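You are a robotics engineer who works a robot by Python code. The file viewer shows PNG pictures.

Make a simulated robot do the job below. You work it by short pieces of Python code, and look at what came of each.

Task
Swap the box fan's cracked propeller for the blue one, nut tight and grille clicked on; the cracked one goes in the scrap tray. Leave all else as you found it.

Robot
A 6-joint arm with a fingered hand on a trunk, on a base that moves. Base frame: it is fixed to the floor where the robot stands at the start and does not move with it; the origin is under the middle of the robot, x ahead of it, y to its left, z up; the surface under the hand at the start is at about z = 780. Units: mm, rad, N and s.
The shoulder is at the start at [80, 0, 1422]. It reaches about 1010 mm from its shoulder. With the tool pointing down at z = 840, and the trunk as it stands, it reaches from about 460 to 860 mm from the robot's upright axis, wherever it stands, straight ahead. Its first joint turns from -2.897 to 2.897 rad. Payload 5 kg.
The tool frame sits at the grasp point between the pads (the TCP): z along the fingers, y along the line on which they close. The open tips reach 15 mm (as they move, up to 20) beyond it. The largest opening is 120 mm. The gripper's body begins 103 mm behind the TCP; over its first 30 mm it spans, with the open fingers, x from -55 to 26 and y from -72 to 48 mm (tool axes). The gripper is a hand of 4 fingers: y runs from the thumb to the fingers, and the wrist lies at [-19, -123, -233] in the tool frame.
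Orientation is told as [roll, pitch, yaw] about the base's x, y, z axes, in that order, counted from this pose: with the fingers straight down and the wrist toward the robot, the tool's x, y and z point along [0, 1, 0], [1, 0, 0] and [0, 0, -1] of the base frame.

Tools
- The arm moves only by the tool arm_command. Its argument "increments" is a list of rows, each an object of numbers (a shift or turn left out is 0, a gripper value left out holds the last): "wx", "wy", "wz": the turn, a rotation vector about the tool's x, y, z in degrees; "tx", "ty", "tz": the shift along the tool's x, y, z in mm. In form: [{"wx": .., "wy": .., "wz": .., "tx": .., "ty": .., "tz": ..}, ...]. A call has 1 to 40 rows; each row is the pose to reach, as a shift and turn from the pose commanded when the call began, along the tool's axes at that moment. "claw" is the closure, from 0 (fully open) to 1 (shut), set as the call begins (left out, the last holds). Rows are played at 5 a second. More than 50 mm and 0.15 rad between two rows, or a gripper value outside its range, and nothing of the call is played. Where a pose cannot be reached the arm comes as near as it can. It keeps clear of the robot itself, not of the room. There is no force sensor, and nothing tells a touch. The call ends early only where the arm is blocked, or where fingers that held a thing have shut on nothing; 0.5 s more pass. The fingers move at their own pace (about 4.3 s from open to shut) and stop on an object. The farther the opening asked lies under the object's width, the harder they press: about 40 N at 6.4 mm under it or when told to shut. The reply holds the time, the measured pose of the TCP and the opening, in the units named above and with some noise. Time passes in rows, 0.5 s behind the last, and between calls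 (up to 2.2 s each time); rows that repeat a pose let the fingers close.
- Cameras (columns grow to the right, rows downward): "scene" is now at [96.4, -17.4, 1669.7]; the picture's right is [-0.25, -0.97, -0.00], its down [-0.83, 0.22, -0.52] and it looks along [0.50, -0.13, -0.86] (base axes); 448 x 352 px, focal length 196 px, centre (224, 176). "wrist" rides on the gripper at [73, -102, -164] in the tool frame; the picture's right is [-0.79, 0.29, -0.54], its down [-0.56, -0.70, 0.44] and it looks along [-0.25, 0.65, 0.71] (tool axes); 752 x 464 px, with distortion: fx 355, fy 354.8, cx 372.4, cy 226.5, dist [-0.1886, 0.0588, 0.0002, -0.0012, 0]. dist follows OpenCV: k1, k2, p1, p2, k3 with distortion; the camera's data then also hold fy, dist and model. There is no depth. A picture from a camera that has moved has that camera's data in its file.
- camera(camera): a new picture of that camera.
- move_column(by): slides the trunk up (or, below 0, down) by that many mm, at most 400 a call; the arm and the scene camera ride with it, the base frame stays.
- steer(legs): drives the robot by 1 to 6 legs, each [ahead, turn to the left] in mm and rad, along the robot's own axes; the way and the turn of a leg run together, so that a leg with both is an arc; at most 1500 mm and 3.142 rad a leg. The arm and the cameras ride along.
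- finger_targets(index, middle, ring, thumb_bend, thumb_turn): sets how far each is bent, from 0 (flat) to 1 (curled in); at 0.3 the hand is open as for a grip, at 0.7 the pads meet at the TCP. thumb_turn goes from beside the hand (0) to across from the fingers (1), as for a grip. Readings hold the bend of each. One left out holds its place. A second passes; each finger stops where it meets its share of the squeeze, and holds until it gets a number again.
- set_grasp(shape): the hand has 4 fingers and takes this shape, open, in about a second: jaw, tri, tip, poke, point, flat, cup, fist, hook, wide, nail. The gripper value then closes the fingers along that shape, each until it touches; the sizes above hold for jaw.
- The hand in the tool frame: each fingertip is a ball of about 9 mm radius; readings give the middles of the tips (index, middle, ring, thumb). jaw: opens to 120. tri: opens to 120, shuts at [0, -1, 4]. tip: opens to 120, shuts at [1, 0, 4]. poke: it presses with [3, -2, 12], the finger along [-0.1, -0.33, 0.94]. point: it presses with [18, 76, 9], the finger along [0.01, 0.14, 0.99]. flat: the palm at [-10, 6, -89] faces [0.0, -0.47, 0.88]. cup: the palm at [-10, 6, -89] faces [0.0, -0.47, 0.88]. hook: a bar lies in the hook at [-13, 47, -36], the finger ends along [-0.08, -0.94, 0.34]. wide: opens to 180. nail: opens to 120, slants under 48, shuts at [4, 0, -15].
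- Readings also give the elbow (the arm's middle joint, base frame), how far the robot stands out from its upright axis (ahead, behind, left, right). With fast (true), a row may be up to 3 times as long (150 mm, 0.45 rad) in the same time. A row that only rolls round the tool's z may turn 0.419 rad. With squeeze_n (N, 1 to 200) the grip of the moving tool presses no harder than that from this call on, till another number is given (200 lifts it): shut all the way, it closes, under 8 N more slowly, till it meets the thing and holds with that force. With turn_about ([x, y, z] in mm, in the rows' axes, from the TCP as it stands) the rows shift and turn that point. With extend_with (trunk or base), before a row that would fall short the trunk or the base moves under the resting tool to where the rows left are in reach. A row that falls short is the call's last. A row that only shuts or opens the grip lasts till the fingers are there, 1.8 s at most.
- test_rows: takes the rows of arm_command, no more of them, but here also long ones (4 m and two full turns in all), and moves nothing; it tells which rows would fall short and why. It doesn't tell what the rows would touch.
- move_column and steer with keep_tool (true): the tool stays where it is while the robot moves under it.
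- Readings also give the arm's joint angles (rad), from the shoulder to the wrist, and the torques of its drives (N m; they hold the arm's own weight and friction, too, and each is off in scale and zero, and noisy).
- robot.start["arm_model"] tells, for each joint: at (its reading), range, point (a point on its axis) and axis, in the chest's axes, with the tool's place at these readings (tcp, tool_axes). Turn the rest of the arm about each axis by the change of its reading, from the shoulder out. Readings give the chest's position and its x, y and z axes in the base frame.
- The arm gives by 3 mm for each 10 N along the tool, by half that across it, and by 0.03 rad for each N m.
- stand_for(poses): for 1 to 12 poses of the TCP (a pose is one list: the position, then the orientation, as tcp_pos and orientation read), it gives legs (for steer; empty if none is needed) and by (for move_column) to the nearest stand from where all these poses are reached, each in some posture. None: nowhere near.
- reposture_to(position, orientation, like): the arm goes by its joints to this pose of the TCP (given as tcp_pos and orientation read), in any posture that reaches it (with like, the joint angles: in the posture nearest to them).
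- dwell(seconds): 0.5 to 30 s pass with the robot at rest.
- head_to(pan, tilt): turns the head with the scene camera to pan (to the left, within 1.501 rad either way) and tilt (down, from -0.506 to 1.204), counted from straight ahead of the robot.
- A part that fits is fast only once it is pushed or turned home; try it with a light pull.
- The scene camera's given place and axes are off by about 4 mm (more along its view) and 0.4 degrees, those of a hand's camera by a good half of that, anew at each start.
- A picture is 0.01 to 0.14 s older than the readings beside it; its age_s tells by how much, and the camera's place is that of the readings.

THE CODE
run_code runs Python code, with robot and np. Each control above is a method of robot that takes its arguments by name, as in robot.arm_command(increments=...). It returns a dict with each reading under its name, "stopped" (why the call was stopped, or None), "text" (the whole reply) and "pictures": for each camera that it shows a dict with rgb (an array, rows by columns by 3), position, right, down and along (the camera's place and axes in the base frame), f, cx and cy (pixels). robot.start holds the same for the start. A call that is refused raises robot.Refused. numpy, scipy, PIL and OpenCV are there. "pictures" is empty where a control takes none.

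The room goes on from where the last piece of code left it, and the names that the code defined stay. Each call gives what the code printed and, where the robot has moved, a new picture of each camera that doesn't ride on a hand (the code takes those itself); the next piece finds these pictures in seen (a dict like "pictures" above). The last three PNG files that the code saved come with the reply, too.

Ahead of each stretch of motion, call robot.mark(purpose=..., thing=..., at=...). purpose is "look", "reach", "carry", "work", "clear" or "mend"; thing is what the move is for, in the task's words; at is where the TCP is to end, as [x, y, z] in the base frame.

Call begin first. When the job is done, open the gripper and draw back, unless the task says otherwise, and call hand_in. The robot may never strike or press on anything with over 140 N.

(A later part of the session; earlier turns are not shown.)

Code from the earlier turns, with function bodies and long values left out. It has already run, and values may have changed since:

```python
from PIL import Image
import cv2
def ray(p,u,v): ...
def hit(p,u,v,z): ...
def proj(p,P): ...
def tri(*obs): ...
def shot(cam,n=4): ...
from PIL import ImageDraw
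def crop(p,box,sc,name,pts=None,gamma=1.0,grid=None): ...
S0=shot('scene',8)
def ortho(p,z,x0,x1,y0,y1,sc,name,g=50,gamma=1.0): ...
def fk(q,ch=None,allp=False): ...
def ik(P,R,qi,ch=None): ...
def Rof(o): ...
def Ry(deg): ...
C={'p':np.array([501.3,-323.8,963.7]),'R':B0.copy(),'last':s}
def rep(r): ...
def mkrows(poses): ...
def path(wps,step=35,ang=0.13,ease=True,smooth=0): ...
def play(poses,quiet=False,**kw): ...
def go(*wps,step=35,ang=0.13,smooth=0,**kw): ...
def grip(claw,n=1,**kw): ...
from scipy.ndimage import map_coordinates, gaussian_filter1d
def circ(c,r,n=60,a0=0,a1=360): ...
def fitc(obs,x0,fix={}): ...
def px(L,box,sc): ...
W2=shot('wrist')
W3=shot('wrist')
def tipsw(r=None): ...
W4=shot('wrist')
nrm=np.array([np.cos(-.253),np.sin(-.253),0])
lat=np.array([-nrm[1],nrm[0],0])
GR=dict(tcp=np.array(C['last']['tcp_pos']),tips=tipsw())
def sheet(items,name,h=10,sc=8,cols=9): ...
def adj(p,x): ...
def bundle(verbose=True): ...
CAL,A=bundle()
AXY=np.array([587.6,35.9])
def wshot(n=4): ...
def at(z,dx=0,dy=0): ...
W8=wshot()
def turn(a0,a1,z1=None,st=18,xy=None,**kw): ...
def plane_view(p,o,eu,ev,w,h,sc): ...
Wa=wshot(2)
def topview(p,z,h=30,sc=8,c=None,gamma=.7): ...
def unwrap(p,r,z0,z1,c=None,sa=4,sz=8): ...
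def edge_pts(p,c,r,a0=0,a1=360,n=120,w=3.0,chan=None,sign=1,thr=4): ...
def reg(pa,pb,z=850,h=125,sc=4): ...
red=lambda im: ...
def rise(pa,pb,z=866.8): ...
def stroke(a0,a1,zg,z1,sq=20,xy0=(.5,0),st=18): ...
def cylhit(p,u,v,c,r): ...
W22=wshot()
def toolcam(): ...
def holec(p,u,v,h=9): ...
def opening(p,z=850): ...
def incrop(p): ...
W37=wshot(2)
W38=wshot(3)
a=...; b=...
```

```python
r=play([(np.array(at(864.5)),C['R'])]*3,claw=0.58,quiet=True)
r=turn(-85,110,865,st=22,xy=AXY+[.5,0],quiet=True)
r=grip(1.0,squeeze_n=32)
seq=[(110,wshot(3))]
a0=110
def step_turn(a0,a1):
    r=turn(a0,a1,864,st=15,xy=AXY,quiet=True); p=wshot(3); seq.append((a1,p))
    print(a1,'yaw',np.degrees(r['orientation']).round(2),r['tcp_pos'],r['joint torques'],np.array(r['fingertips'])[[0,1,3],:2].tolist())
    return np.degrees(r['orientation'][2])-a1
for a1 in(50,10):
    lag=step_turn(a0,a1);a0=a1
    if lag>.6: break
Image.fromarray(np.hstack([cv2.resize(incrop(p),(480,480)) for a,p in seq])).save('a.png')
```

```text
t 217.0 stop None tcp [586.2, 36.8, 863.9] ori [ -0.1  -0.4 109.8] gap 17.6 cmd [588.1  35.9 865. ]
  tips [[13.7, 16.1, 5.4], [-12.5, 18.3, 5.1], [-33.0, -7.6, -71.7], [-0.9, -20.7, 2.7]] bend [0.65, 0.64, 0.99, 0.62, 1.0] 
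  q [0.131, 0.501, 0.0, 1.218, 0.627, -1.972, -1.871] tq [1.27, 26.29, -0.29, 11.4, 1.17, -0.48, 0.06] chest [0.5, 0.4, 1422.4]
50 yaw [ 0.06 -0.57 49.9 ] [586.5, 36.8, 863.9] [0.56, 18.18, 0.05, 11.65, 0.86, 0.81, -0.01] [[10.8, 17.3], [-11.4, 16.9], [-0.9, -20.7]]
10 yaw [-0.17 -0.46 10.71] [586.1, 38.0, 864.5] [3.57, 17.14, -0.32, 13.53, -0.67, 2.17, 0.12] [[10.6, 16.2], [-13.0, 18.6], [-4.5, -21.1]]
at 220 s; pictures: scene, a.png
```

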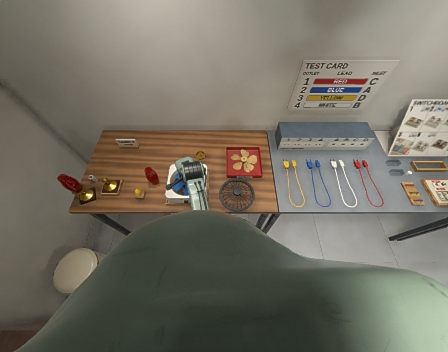

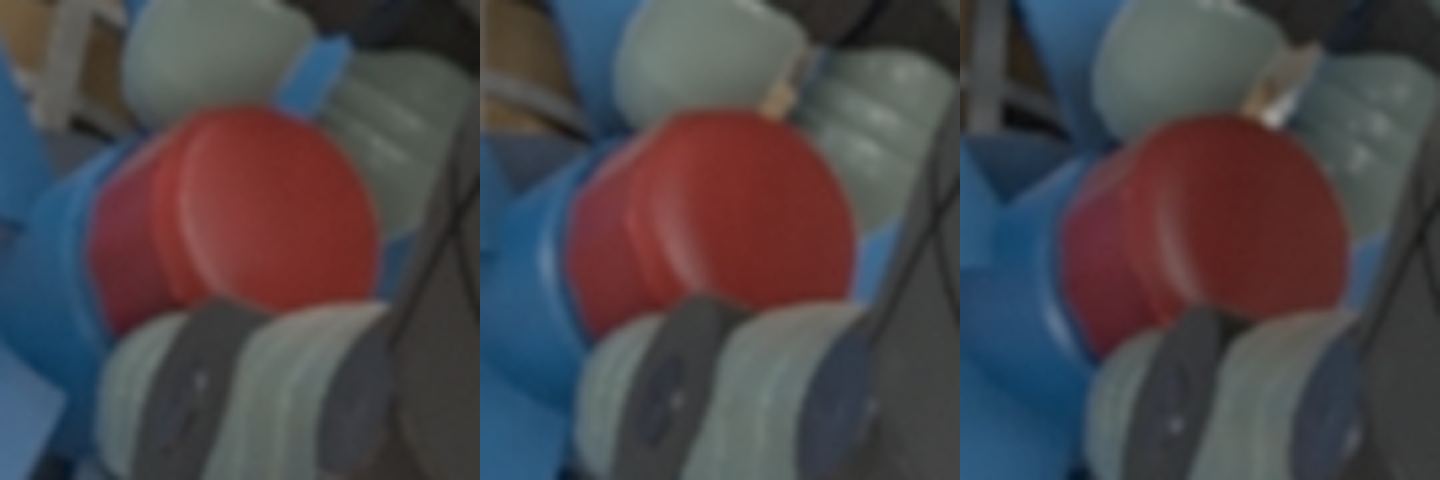

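```python
lag=step_turn(10,-5)
Image.fromarray(np.hstack([topview(p,852,26,9) for a,p in seq[1:]])).save('a.png')
im=Image.fromarray(np.vstack([unwrap(p,14.8,842,870,sa=10,sz=9)[:,900:2300] for n,p in seq[1:]]));d=ImageDraw.Draw(im)
for a in range(90,230,10):
    for k in range(3): d.line([(a-90)*10,k*252,(a-90)*10,k*252+6],fill='yellow'); d.text(((a-90)*10+2,k*252+2),str(a),fill='yellow')
im.save('b.png')
Image.fromarray(np.hstack([topview(p,850,140,1.7,gamma=1) for p in (W22,seq[-2][1],seq[-1][1])])).save('c.png')
```

```text
-5 yaw [ 0.11 -0.74 -4.13] [586.2, 36.7, 864.0] [3.55, 14.33, -0.09, 11.46, -1.72, 1.22, 0.18] [[12.0, 15.6], [-12.6, 17.0], [-7.3, -19.6]]
at 221 s; pictures: scene, a.png, b.png, c.png
```

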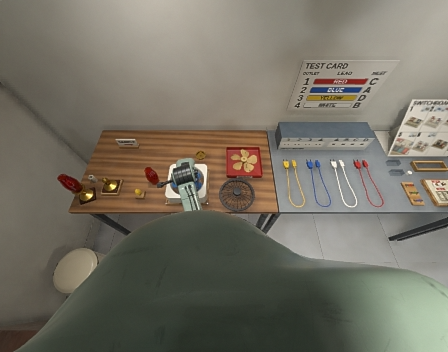

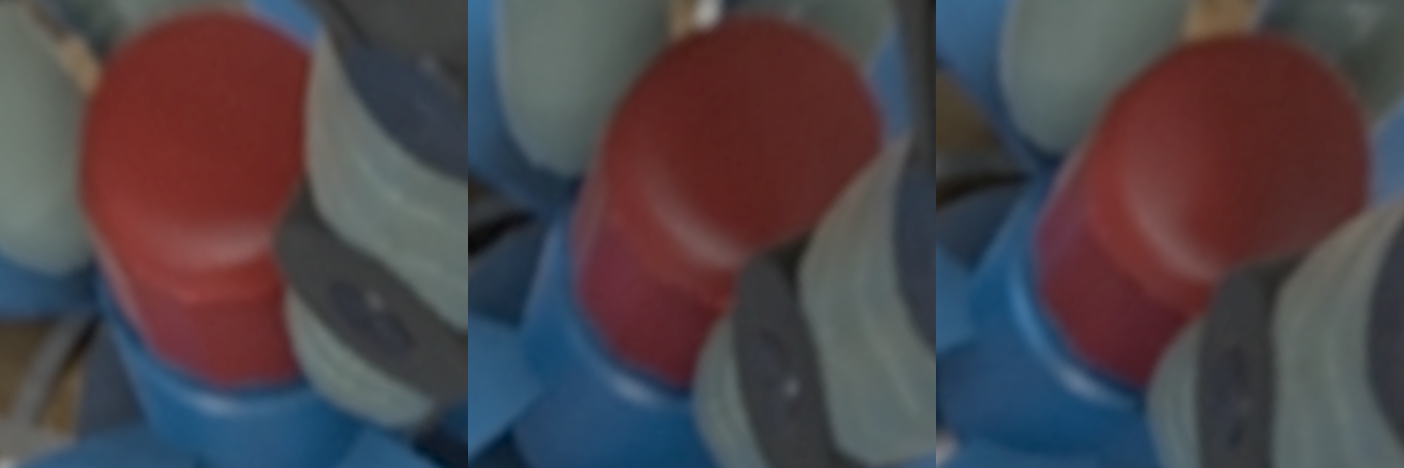

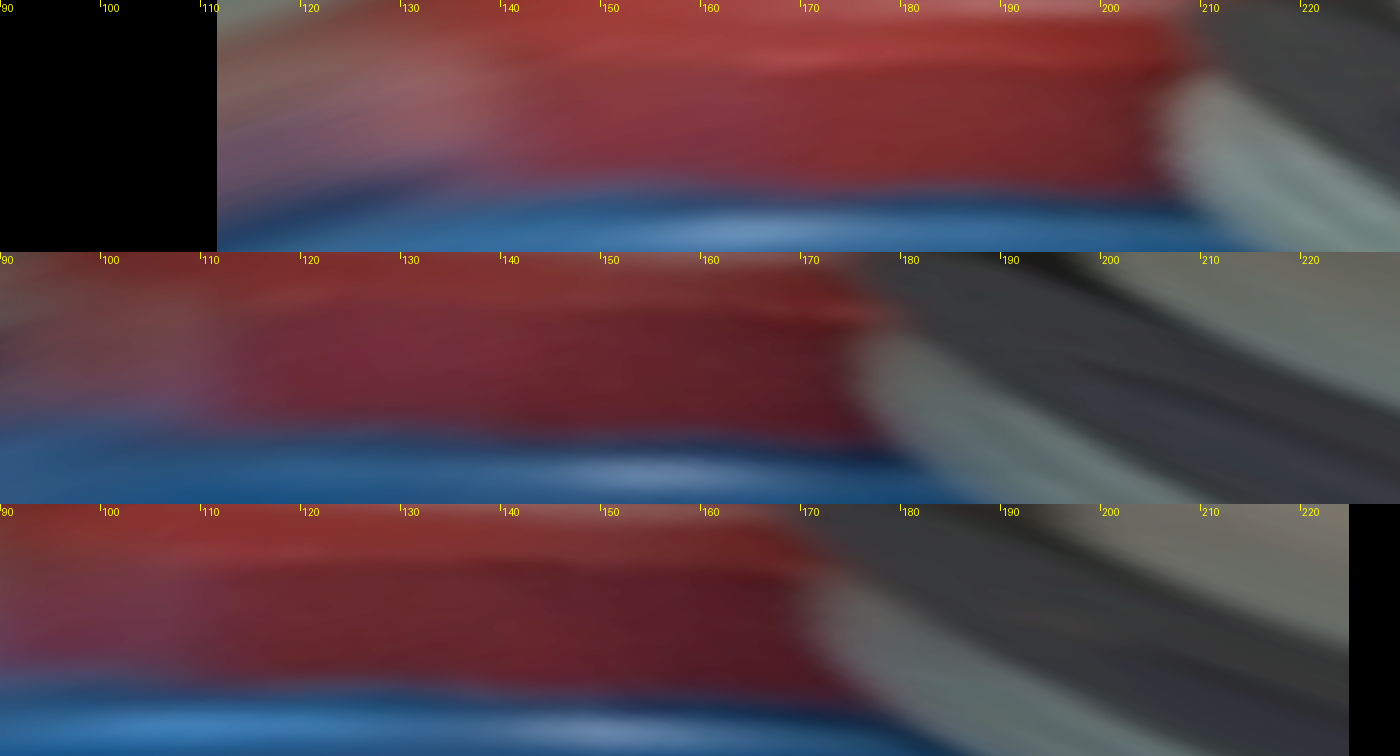

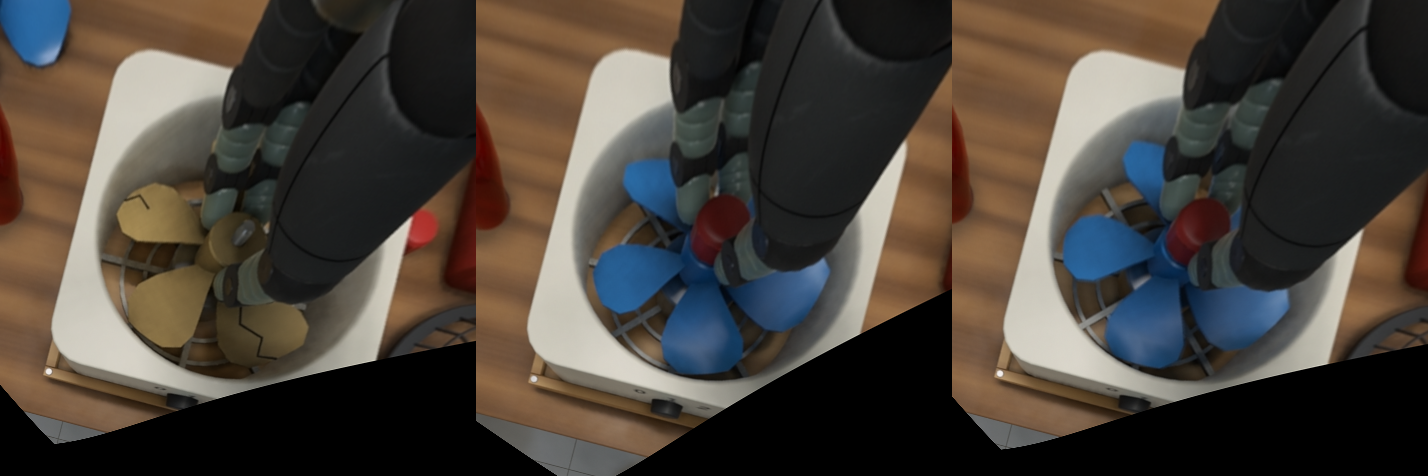

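```python
r=play([(C['p'],Ry(a)) for a in(-5,-6,-9,-12,-15)],claw=1.0,squeeze_n=45)
p=wshot(3); seq.append((-15,p))
im=Image.fromarray(np.vstack([unwrap(p,14.8,842,870,sa=10,sz=9)[:,700:2100] for n,p in seq[2:]]));d=ImageDraw.Draw(im)
for a in range(70,210,10):
    for k in range(3): d.line([(a-70)*10,k*252,(a-70)*10,k*252+6],fill='yellow'); d.text(((a-70)*10+2,k*252+2),str(a),fill='yellow')
im.save('b.png')
```

```text
t 222.5 stop None tcp [584.8, 31.1, 862.2] ori [ -0.2   0.  -14.5] gap 13.5 cmd [587.6  35.9 864. ]
  tips [[14.0, 20.6, 3.8], [-12.5, 5.7, 0.6], [-33.1, -5.2, -78.5], [-2.1, -17.3, 2.0]] bend [0.61, 0.72, 1.0, 0.62, 1.0] 
  q [-0.117, 0.03, 0.0, 1.885, -0.234, -1.311, 0.36] tq [-5.38, 20.83, -0.12, 13.1, 2.78, 4.29, 0.78] chest [-0.8, -2.0, 1423.0]
at 222 s; pictures: scene, b.png
```

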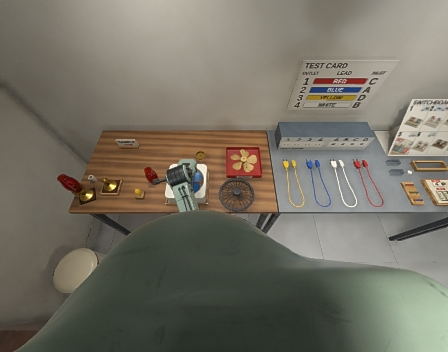

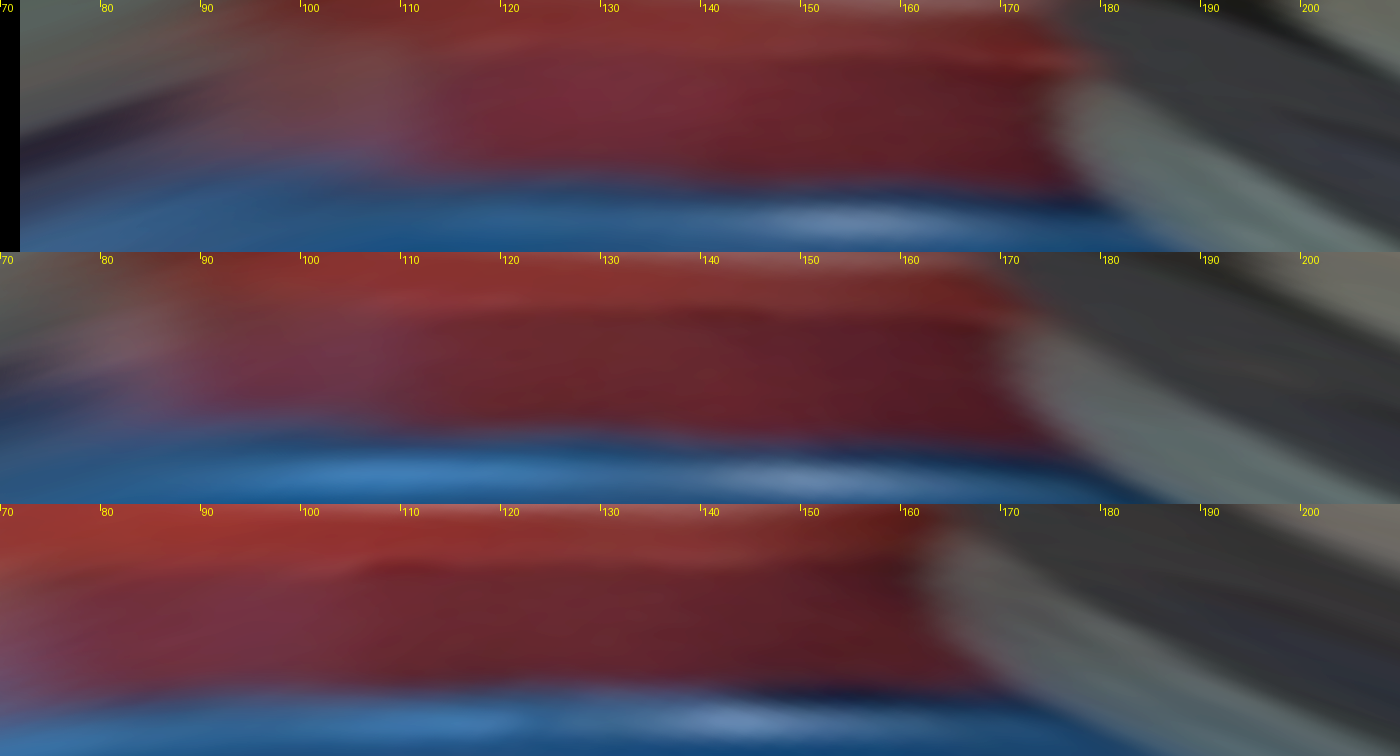

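```python
robot.mark(purpose='clear',thing='nut',at=at(900))
r=grip(0.55)
W40=wshot(3)
im=Image.fromarray(np.vstack([unwrap(p,14.8,842,870,sa=10,sz=9)[:,700:2100] for p in (A['W6'],seq[-1][1],W40)]));d=ImageDraw.Draw(im)
for a in range(70,210,10):
    for k in range(3): d.line([(a-70)*10,k*252,(a-70)*10,k*252+6],fill='yellow'); d.text(((a-70)*10+2,k*252+2),str(a),fill='yellow')
im.save('b.png')
crop(W40,(300,250,420,370),8,'c.png',gamma=.6,pts=np.r_[circ(at(866.8),12.85,16),circ(at(847.5),17.3,16)])
print(GR, opening(W40))
GP=np.array([484.0,-186.8])
robot.mark(purpose='reach',thing='grille',at=[*GP,824])
r=go((at(902),None),([490,-170,900],Ry(0)),([*GP,858],None),step=35,smooth=1,claw=0.54)
W41=wshot(); crop(W41,(160,190,460,464),4,'a.png',gamma=.6,pts=circ([*GP,822.5],19.2,24))
```

```text
t 224.2 stop None tcp [587.0, 36.8, 861.7] ori [  0.1  -0.1 -15.2] gap 54.0 cmd [587.6  35.9 864. ]
  tips [[11.4, 36.1, 4.7], [-10.7, 36.3, 3.8], [-32.8, -8.1, -66.1], [0.4, -37.8, 3.2]] bend [0.52, 0.52, 0.95, 0.53, 1.0] 
  q [-0.127, 0.033, 0.0, 1.881, -0.237, -1.312, 0.38] tq [1.47, 17.42, -0.26, 13.48, -0.32, 2.11, -0.07] chest [-0.3, 0.2, 1421.7]
{'tcp': array([ 492.6, -186.8,  826.7]), 'tips': array([[ 504.523, -174.359,  821.244],
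       [ 504.79 , -200.159,  822.22 ],
       [ 486.85 , -219.294,  903.708],
       [ 458.344, -186.499,  822.423]])} (array([587.898,  35.261, 850.   ,  84.491]), 0.6, 109)
t 226.8 stop None tcp [482.2, -187.0, 856.3] ori [ 0.1 -0.2 -0.1] gap 54.0 cmd [ 484.  -186.8  858. ]
  tips [[11.4, 36.1, 4.7], [-10.7, 36.3, 3.8], [-32.1, -7.5, -65.3], [0.4, -37.8, 3.2]] bend [0.52, 0.52, 0.95, 0.53, 1.0] 
  q [0.637, -0.059, 0.0, 1.967, 0.377, -1.375, -0.607] tq [-0.06, 12.9, -0.15, 13.19, 0.77, 2.03, 0.06] chest [-0.5, -0.2, 1421.7]
at 227 s; pictures: scene, b.png, c.png, a.png
```

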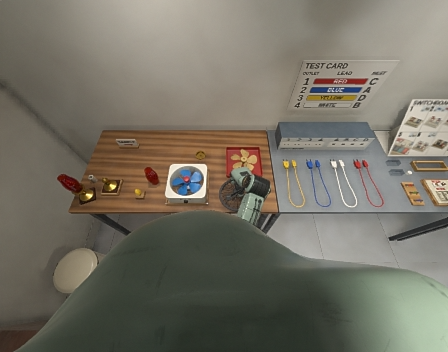

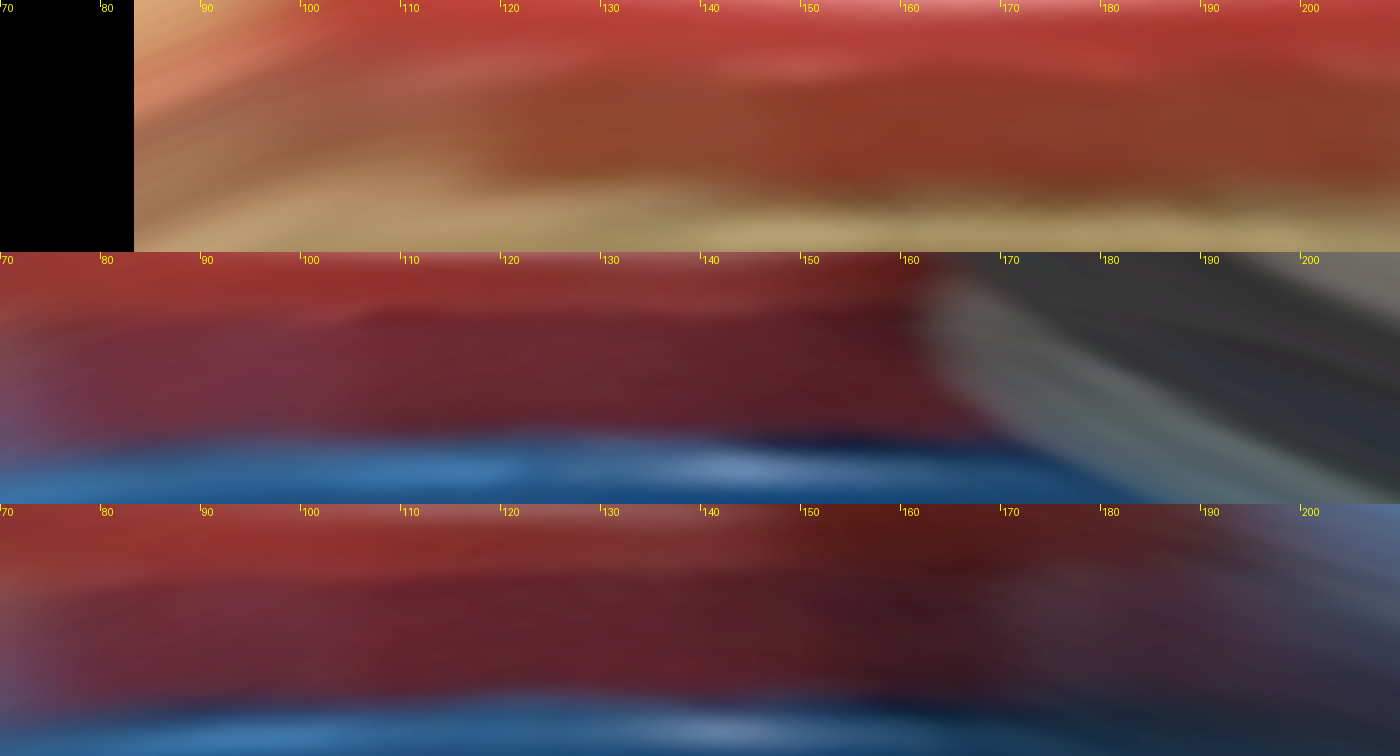

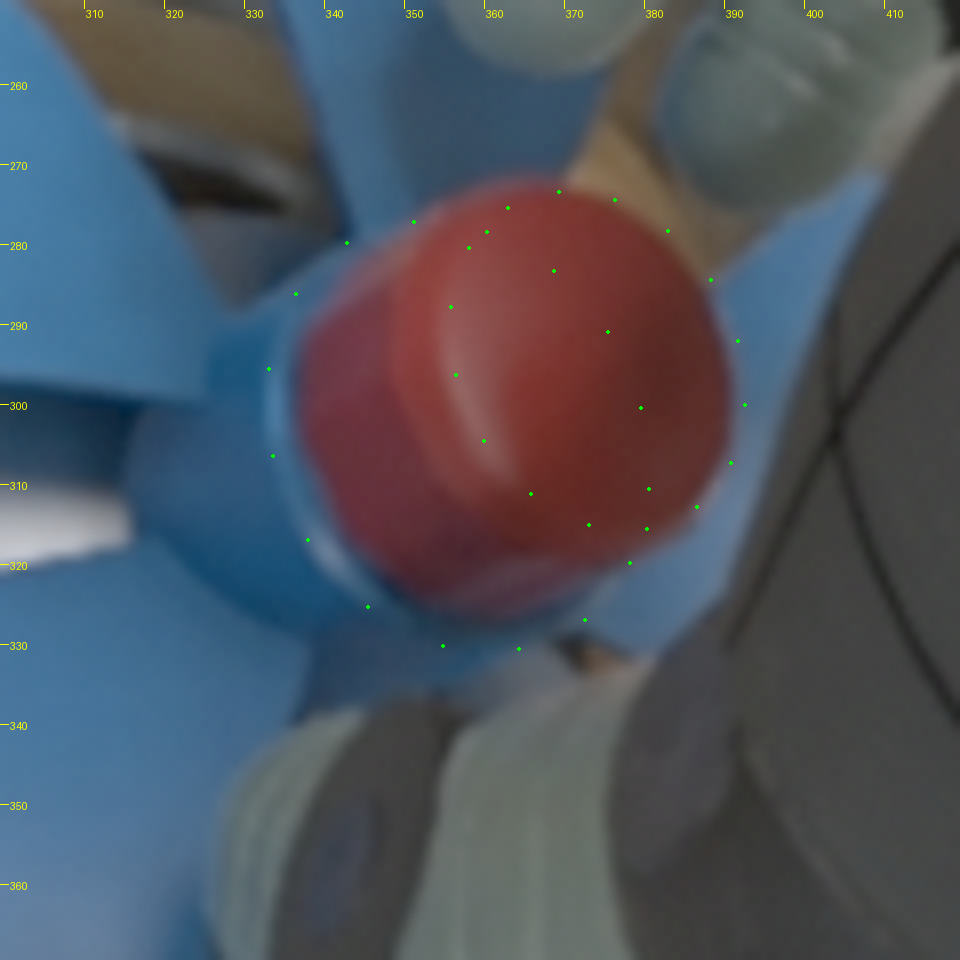

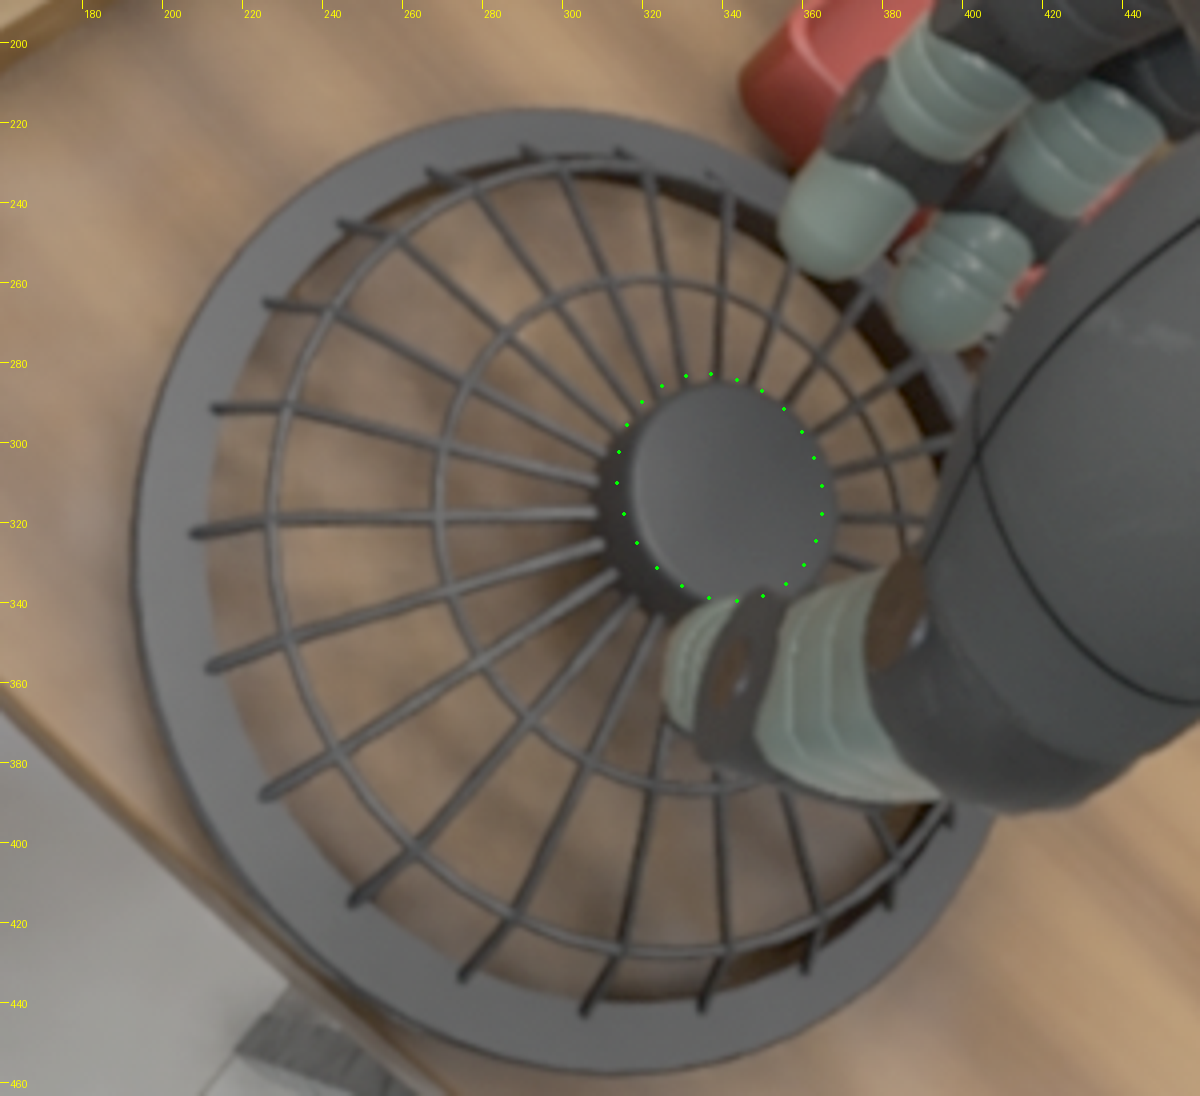

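```python
k41=px([(632,490),(650,420),(715,380),(790,412),(830,480),(836,530),(815,580),(720,598),(660,560)],(160,190),4)
r41=px([(135,560),(160,380),(260,220),(400,128),(540,108),(700,140),(170,750),(280,930),(440,1040),(610,1071),(800,1030),(940,910)],(160,190),4)
xk,_=fitc([(W41,k41)],[*GP,822,19],{2:823}); xr,_=fitc([(W41,r41)],[*GP,790,89.3],{3:89.2}); print(xk,xr)
GP=(xk[:2]+xr[:2])/2
r=go(([*(GP+[.7,0]),823.5],None),step=12)
r=grip(1.0,squeeze_n=35); print(tipsw())
W42=wshot(); crop(W42,(160,190,460,464),4,'a.png',gamma=.6)
```

```text
[ 483.977 -189.409  823.      19.105] [ 483.017 -188.987  789.8     89.2  ]
t 227.9 stop None tcp [484.3, -188.2, 824.0] ori [ 0.2 -0.5  0.1] gap 54.0 cmd [ 484.2 -189.2  823.5]
  tips [[11.4, 36.1, 4.7], [-10.7, 36.3, 3.8], [-32.1, -7.5, -65.3], [0.4, -37.8, 3.2]] bend [0.52, 0.53, 0.95, 0.53, 1.0] 
  q [0.642, -0.073, 0.0, 1.881, 0.391, -1.281, -0.651] tq [1.3, 10.48, -0.02, 10.54, 0.29, 1.26, -0.11] chest [-0.9, 0.3, 1421.9]
t 230.6 stop None tcp [483.8, -189.1, 826.9] ori [ 0.1 -0.7 -0.3] gap 17.4 cmd [ 484.2 -189.2  823.5]
  tips [[14.0, 15.1, 4.7], [-9.6, 15.5, 4.3], [-33.8, -8.1, -71.3], [0.5, -31.7, 3.9]] bend [0.65, 0.65, 0.99, 0.56, 1.0] 
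  q [0.642, -0.073, 0.0, 1.888, 0.389, -1.283, -0.646] tq [-0.19, 7.52, -0.11, 7.41, 0.4, 0.0, -0.06] chest [-1.2, -0.0, 1421.9]
[[ 499.039 -175.186  822.396]
 [ 499.293 -198.789  822.777]
 [ 474.642 -222.917  898.064]
 [ 452.153 -188.406  822.62 ]]
at 231 s; pictures: scene, a.png
```

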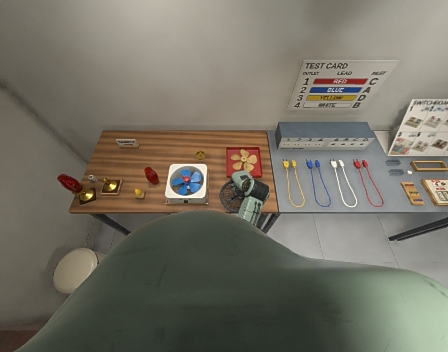

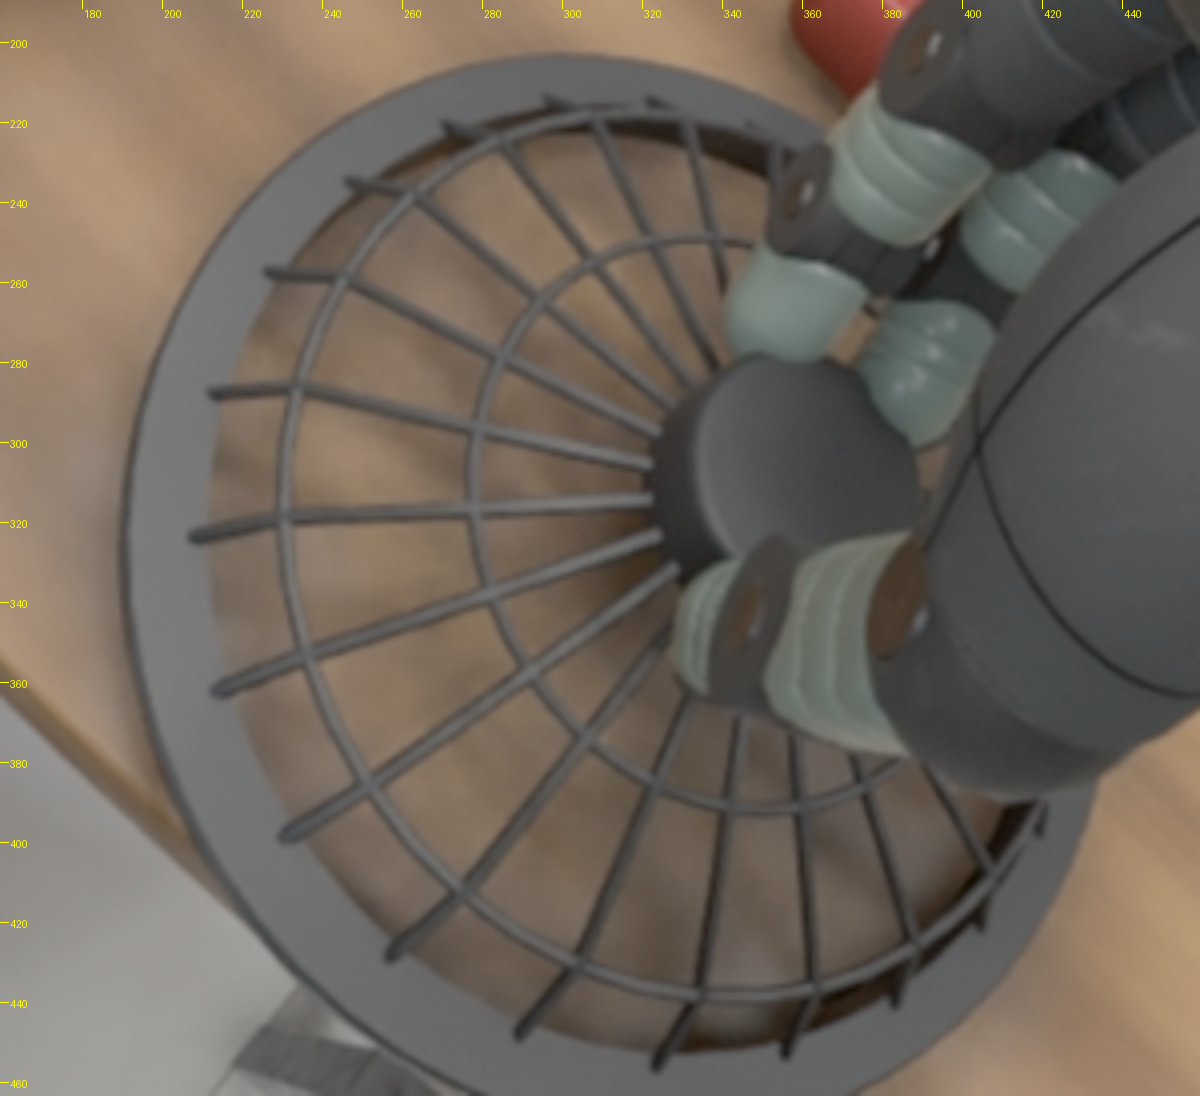

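```python
robot.mark(purpose='carry',thing='grille',at=[594,35.5,892])
r=go(([*C['p'][:2],850],None),step=12)
if abs(r['finger_gap']-17)<4 and r['fingertips'][0][1]-r['fingertips'][3][1]>42:
    r=go(([490,-180,918],None),([545,-70,935],None),([594,35.5,930],None),([594,35.5,908],None),step=26,smooth=2)
W43=wshot(); crop(W43,(100,100,500,464),3.5,'a.png',gamma=.6)
```

```text
t 231.9 stop None tcp [483.2, -189.4, 848.0] ori [ 0.2 -0.1 -0.1] gap 17.0 cmd [ 484.2 -189.2  850. ]
  tips [[14.0, 15.1, 4.7], [-10.0, 17.4, 5.1], [-33.2, -4.8, -78.2], [0.4, -31.3, 3.8]] bend [0.65, 0.65, 1.0, 0.56, 1.0] 
  q [0.642, -0.059, 0.0, 1.944, 0.38, -1.356, -0.62] tq [0.6, 14.44, 0.21, 12.72, 0.98, 1.81, 0.13] chest [-0.2, 0.6, 1422.3]
t 235.3 stop None tcp [594.1, 36.6, 906.3] ori [ 0.1 -0.1 -0.1] gap 17.8 cmd [594.   35.5 908. ]
  tips [[13.8, 16.4, 6.0], [-10.8, 17.1, 5.1], [-32.9, -4.0, -77.2], [1.4, -32.2, 4.0]] bend [0.64, 0.65, 1.0, 0.56, 1.0] 
  q [-0.042, 0.079, 0.0, 1.965, -0.024, -1.396, 0.04] tq [0.75, 17.33, -0.34, 13.77, 0.31, 2.58, 0.03] chest [-0.2, 0.7, 1422.3]
at 235 s; pictures: scene, a.png
```

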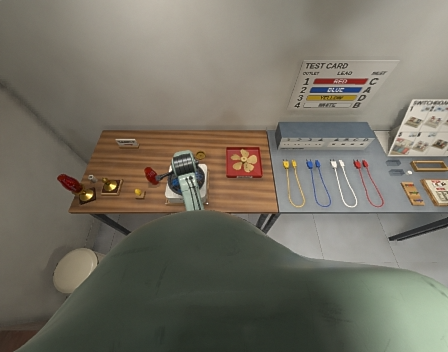

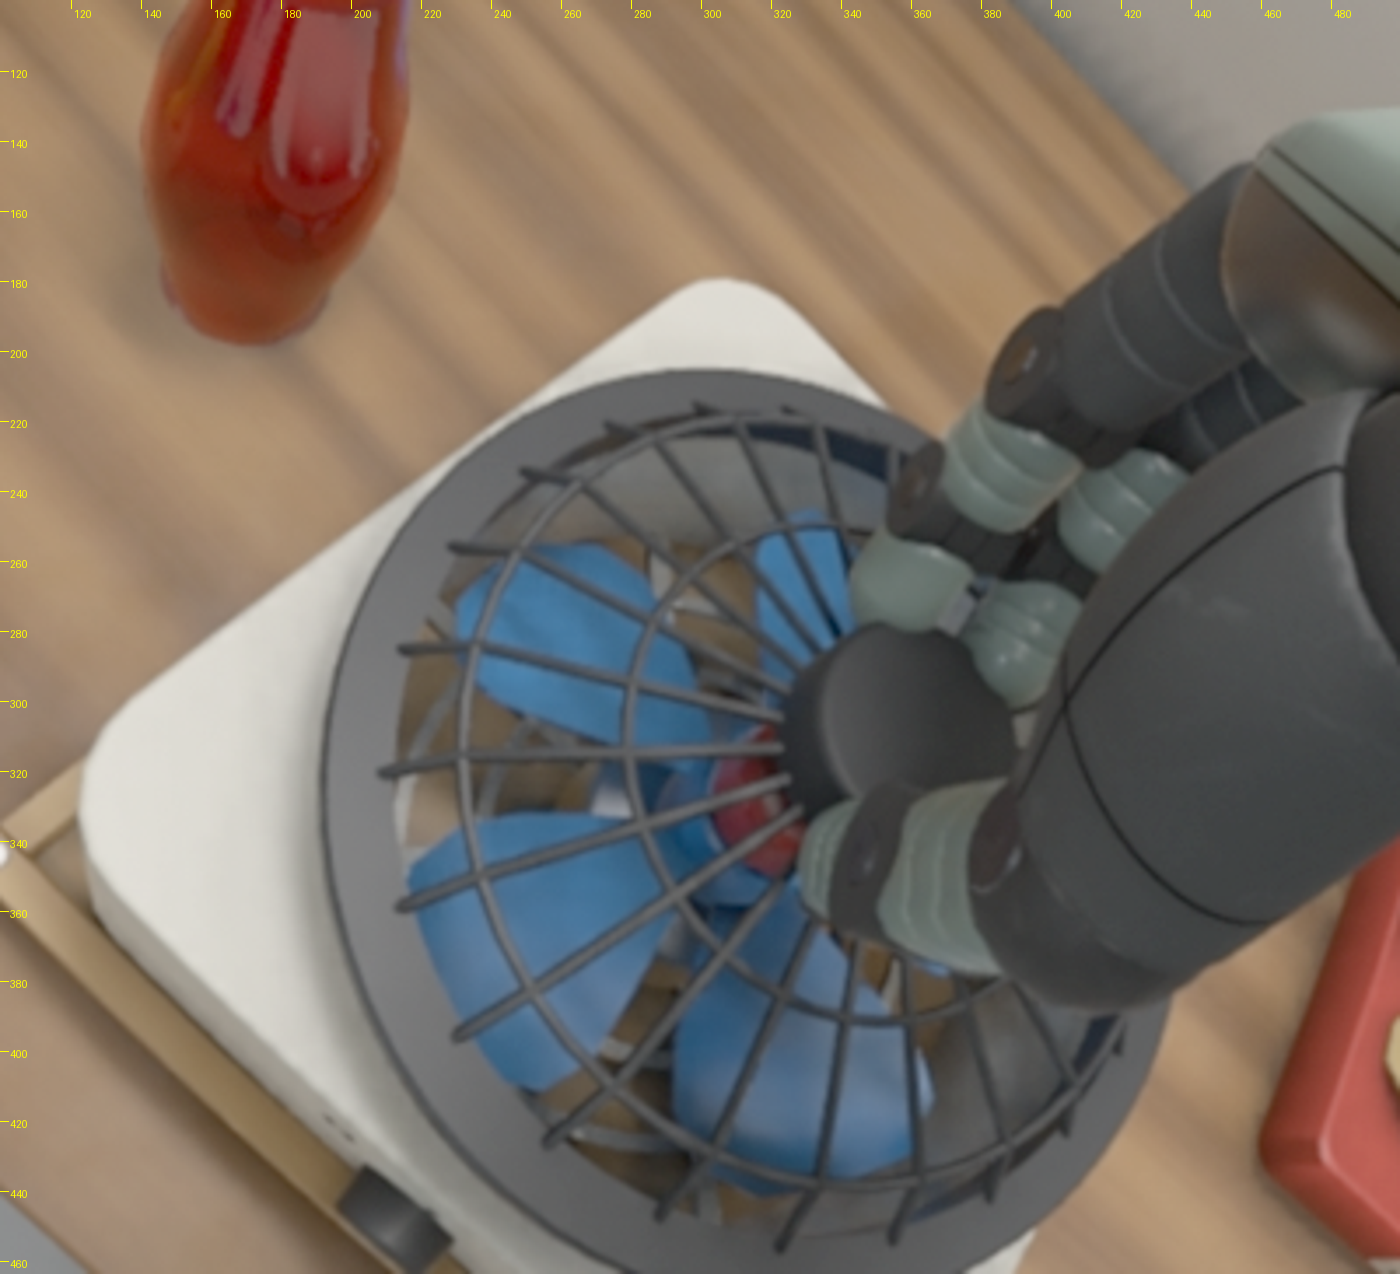

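```python
def rimfit(p,z,fixz=True):
    v=p['position'][:2]-AXY; a=np.degrees(np.arctan2(v[1],v[0]))
    e=edge_pts(p,at(z),89.3,a-120,a+50,85,6,None,1,thr=8)
    x,sd=fitc([(p,e[:,:2])],[*AXY,z,89],{2:z}); return x,round(sd,2),len(e)
def sides(p,z=850):
    g=p['rgb'][...,2].astype(float); out=[]
    for d,t,ts in((lat,nrm,[-70,-60,-50,50,60,70]),(nrm,lat,[55,60,65,70,75]),(-nrm,lat,[50,60,70])):
        o=[]
        for k in ts:
            rr=np.arange(90,106,.05);uv=proj(p,np.array(at(z))+rr[:,None]*d+k*t); v=map_coordinates(g,[uv[:,1],uv[:,0]],order=1)
            o.append(rr[np.argmin(gaussian_filter1d(v,8,order=1))])
        out.append(round(float(np.mean(o)),2))
    return out
A3=adj(W3,CAL);A4=adj(W4,CAL)
for n,p,z in(('2',adj(W2,CAL),854.6),('3',A3,854.6),('4',A4,865.4),('43',W43,906.3-37.4)): print(n,rimfit(p,z),sides(p))
```

```text
2 (array([587.314,  36.015, 854.6  ,  89.297]), 0.09, 78) [94.31, 94.34, 93.97]
3 (array([587.53 ,  36.348, 854.6  ,  89.89 ]), 0.1, 74) [95.32, 94.95, 94.43]
4 (array([583.636,  35.65 , 865.4  ,  87.903]), 0.1, 75) [93.83, 93.16, 96.38]
43 (array([585.338,  35.626, 868.9  ,  88.094]), 0.14, 75) [92.8, 94.7, 95.45]
at 235 s; pictures: none, as the robot has not moved
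```

```python
robot.mark(purpose='work',thing='grille',at=[594,34.3,890])
r=go(([593.8,34.3,900],None),([593.8,34.3,883],None),step=4)
W44=wshot(); crop(W44,(100,100,500,464),3.5,'a.png',gamma=.6); print(rimfit(W44,854.6),sides(W44))
```

```text
t 237.3 stop None tcp [593.2, 38.3, 892.1] ori [ 0.6 -0.7  0.2] gap 18.6 cmd [593.8  34.3 883. ]
  tips [[11.0, 15.0, 4.7], [-13.7, 15.7, 3.8], [-32.9, -4.0, -77.2], [-1.0, -31.8, 4.0]] bend [0.65, 0.66, 1.0, 0.56, 1.0] 
  q [-0.038, 0.061, 0.0, 1.93, -0.014, -1.332, 0.037] tq [4.1, 7.28, -0.34, 3.14, -2.23, -0.22, -0.36] chest [-3.6, -0.4, 1422.6]
(array([587.354,  35.736, 854.6  ,  90.163]), 0.11, 74) [94.94, 95.39, 94.37]
at 237 s; pictures: scene, a.png
```

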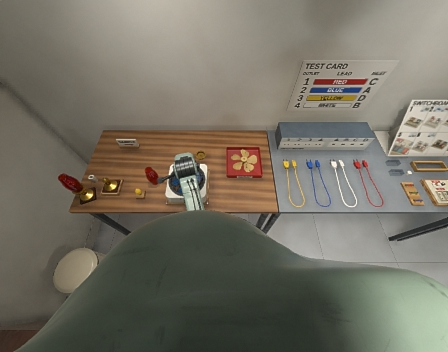

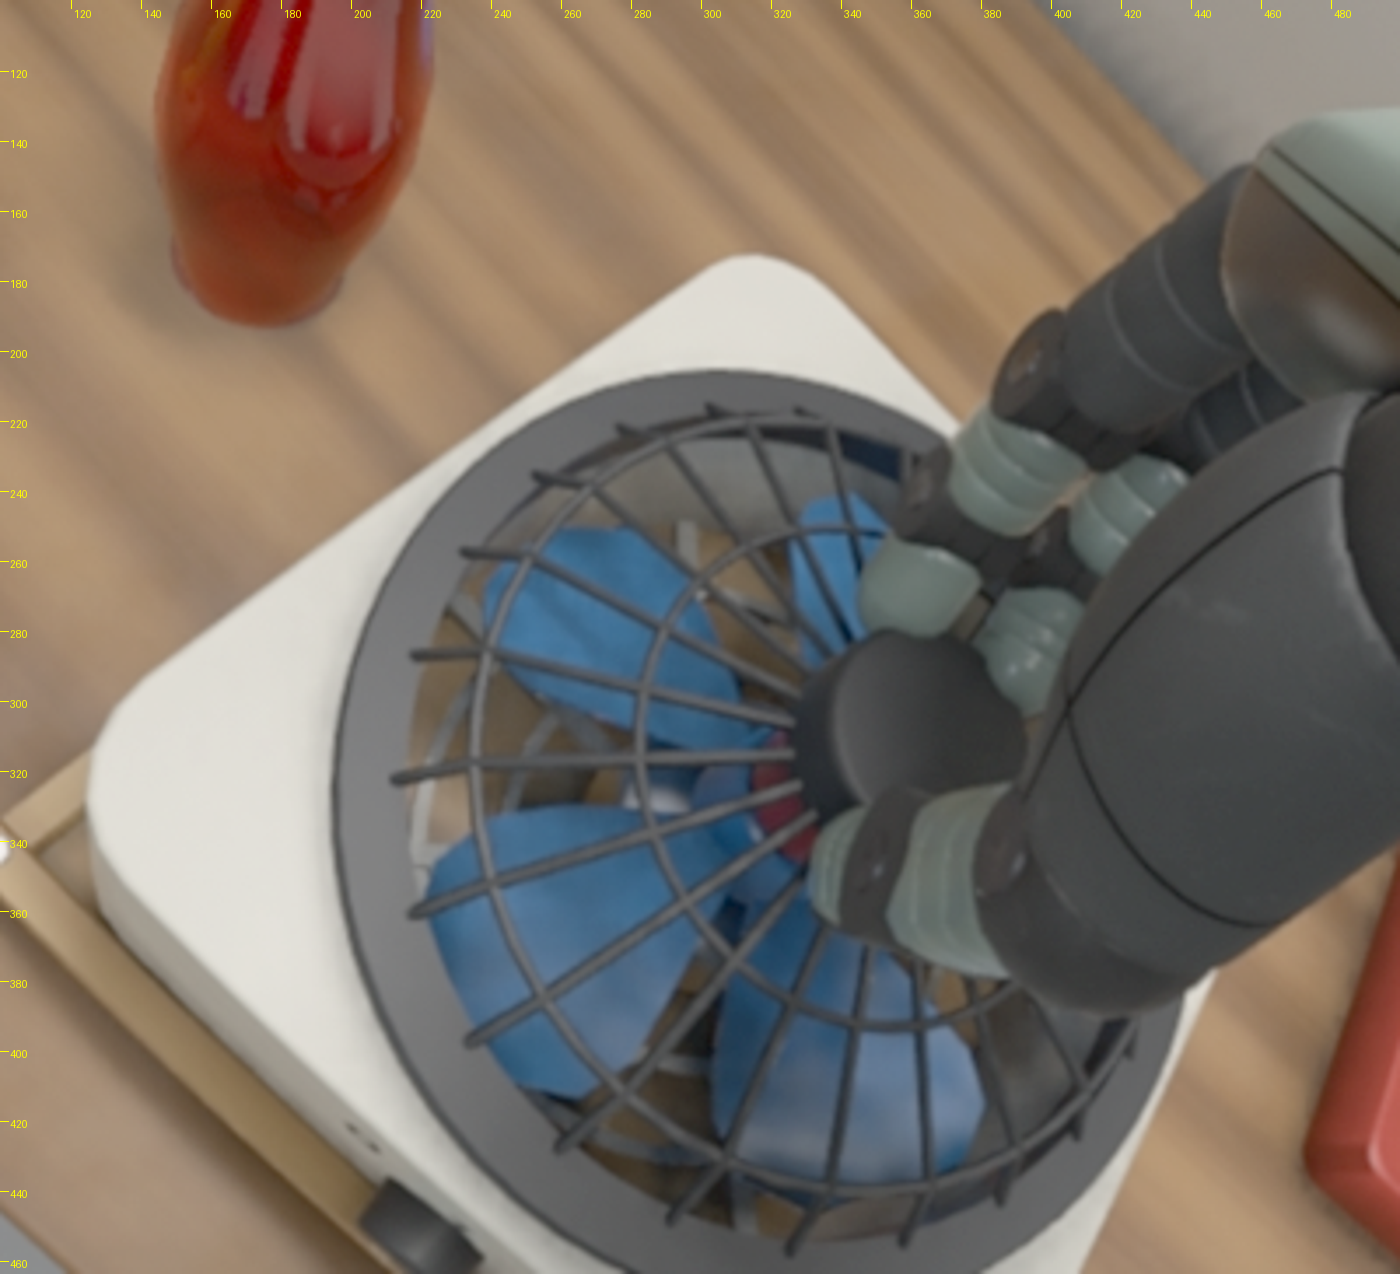

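```python
def seat(p):
    x,_,_=rimfit(p,854.6); a,b,c=sides(p); hw=(b+c)/2; H=AXY+(a-hw)*lat[:2]+(b-c)/2*nrm[:2]; return (x[:2]-H).round(2),round(x[3]/hw,4)
r=go(([593.5,36.5,895.5],None),step=4)
W45=wshot(); print([seat(p) for p in(adj(W2,CAL),A3,A4,W44,W45)])
```

```text
t 238.5 stop None tcp [592.9, 37.8, 893.7] ori [ 0.4 -0.6  0.1] gap 18.0 cmd [593.5  36.5 895.5]
  tips [[10.2, 15.9, 3.5], [-14.0, 16.0, 4.8], [-32.9, -4.0, -77.2], [-0.9, -31.2, 3.7]] bend [0.65, 0.65, 1.0, 0.56, 1.0] 
  q [-0.042, 0.059, 0.0, 1.941, -0.019, -1.346, 0.04] tq [1.6, 19.08, 0.1, 15.27, -0.55, 2.31, 0.02] chest [0.4, 0.2, 1423.4]
[(array([-0.5 ,  0.01]), np.float64(0.9484)), (array([-0.48, -0.1 ]), np.float64(0.9493)), (array([ 2.79, -3.76]), np.float64(0.9776)), (array([-0.75, -0.09]), np.float64(0.9503)), (array([-0.73, -0.11]), np.float64(0.9505))]
at 239 s; pictures: scene
```

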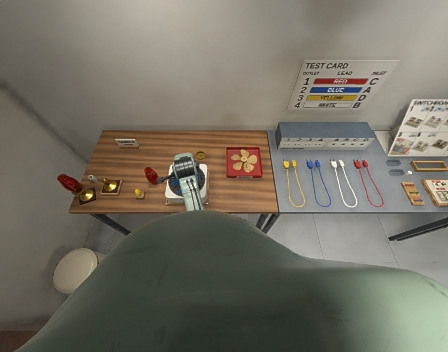

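```python
robot.mark(purpose='clear',thing='grille',at=[560,-110,1000])
r=grip(0.48,quiet=True); print(r['finger_gap'])
W46=wshot(); print(seat(W46))
r=go(([592,33,945],None),([560,-110,1000],None),step=32,smooth=1,claw=0.15)
W47=wshot(); crop(W47,(0,0,752,464),2,'a.png',gamma=.8,pts=circ(at(854.6),89.3,36))
S3=shot('scene',8)
Image.fromarray(np.vstack([cv2.resize(p['rgb'][120:220,50:280],None,fx=6,fy=6,interpolation=cv2.INTER_CUBIC) for p in(S0,S3)])).save('b.png')
```

```text
62.7
(array([-0.78,  0.06]), np.float64(0.9491))
t 242.3 stop None tcp [558.7, -109.5, 999.6] ori [ 0.2 -0.2  0. ] gap 101.2 cmd [ 560. -110. 1000.]
  tips [[10.5, 59.7, 4.6], [-10.4, 60.0, 4.9], [-33.4, -7.6, -65.7], [0.0, -62.1, 3.2]] bend [0.36, 0.36, 0.95, 0.36, 0.98] 
  q [0.353, 0.164, 0.0, 2.162, 0.215, -1.705, -0.253] tq [0.2, 18.59, 0.47, 10.87, 0.44, 2.09, 0.02] chest [0.7, 0.2, 1422.6]
at 242 s; pictures: scene, a.png, b.png
```

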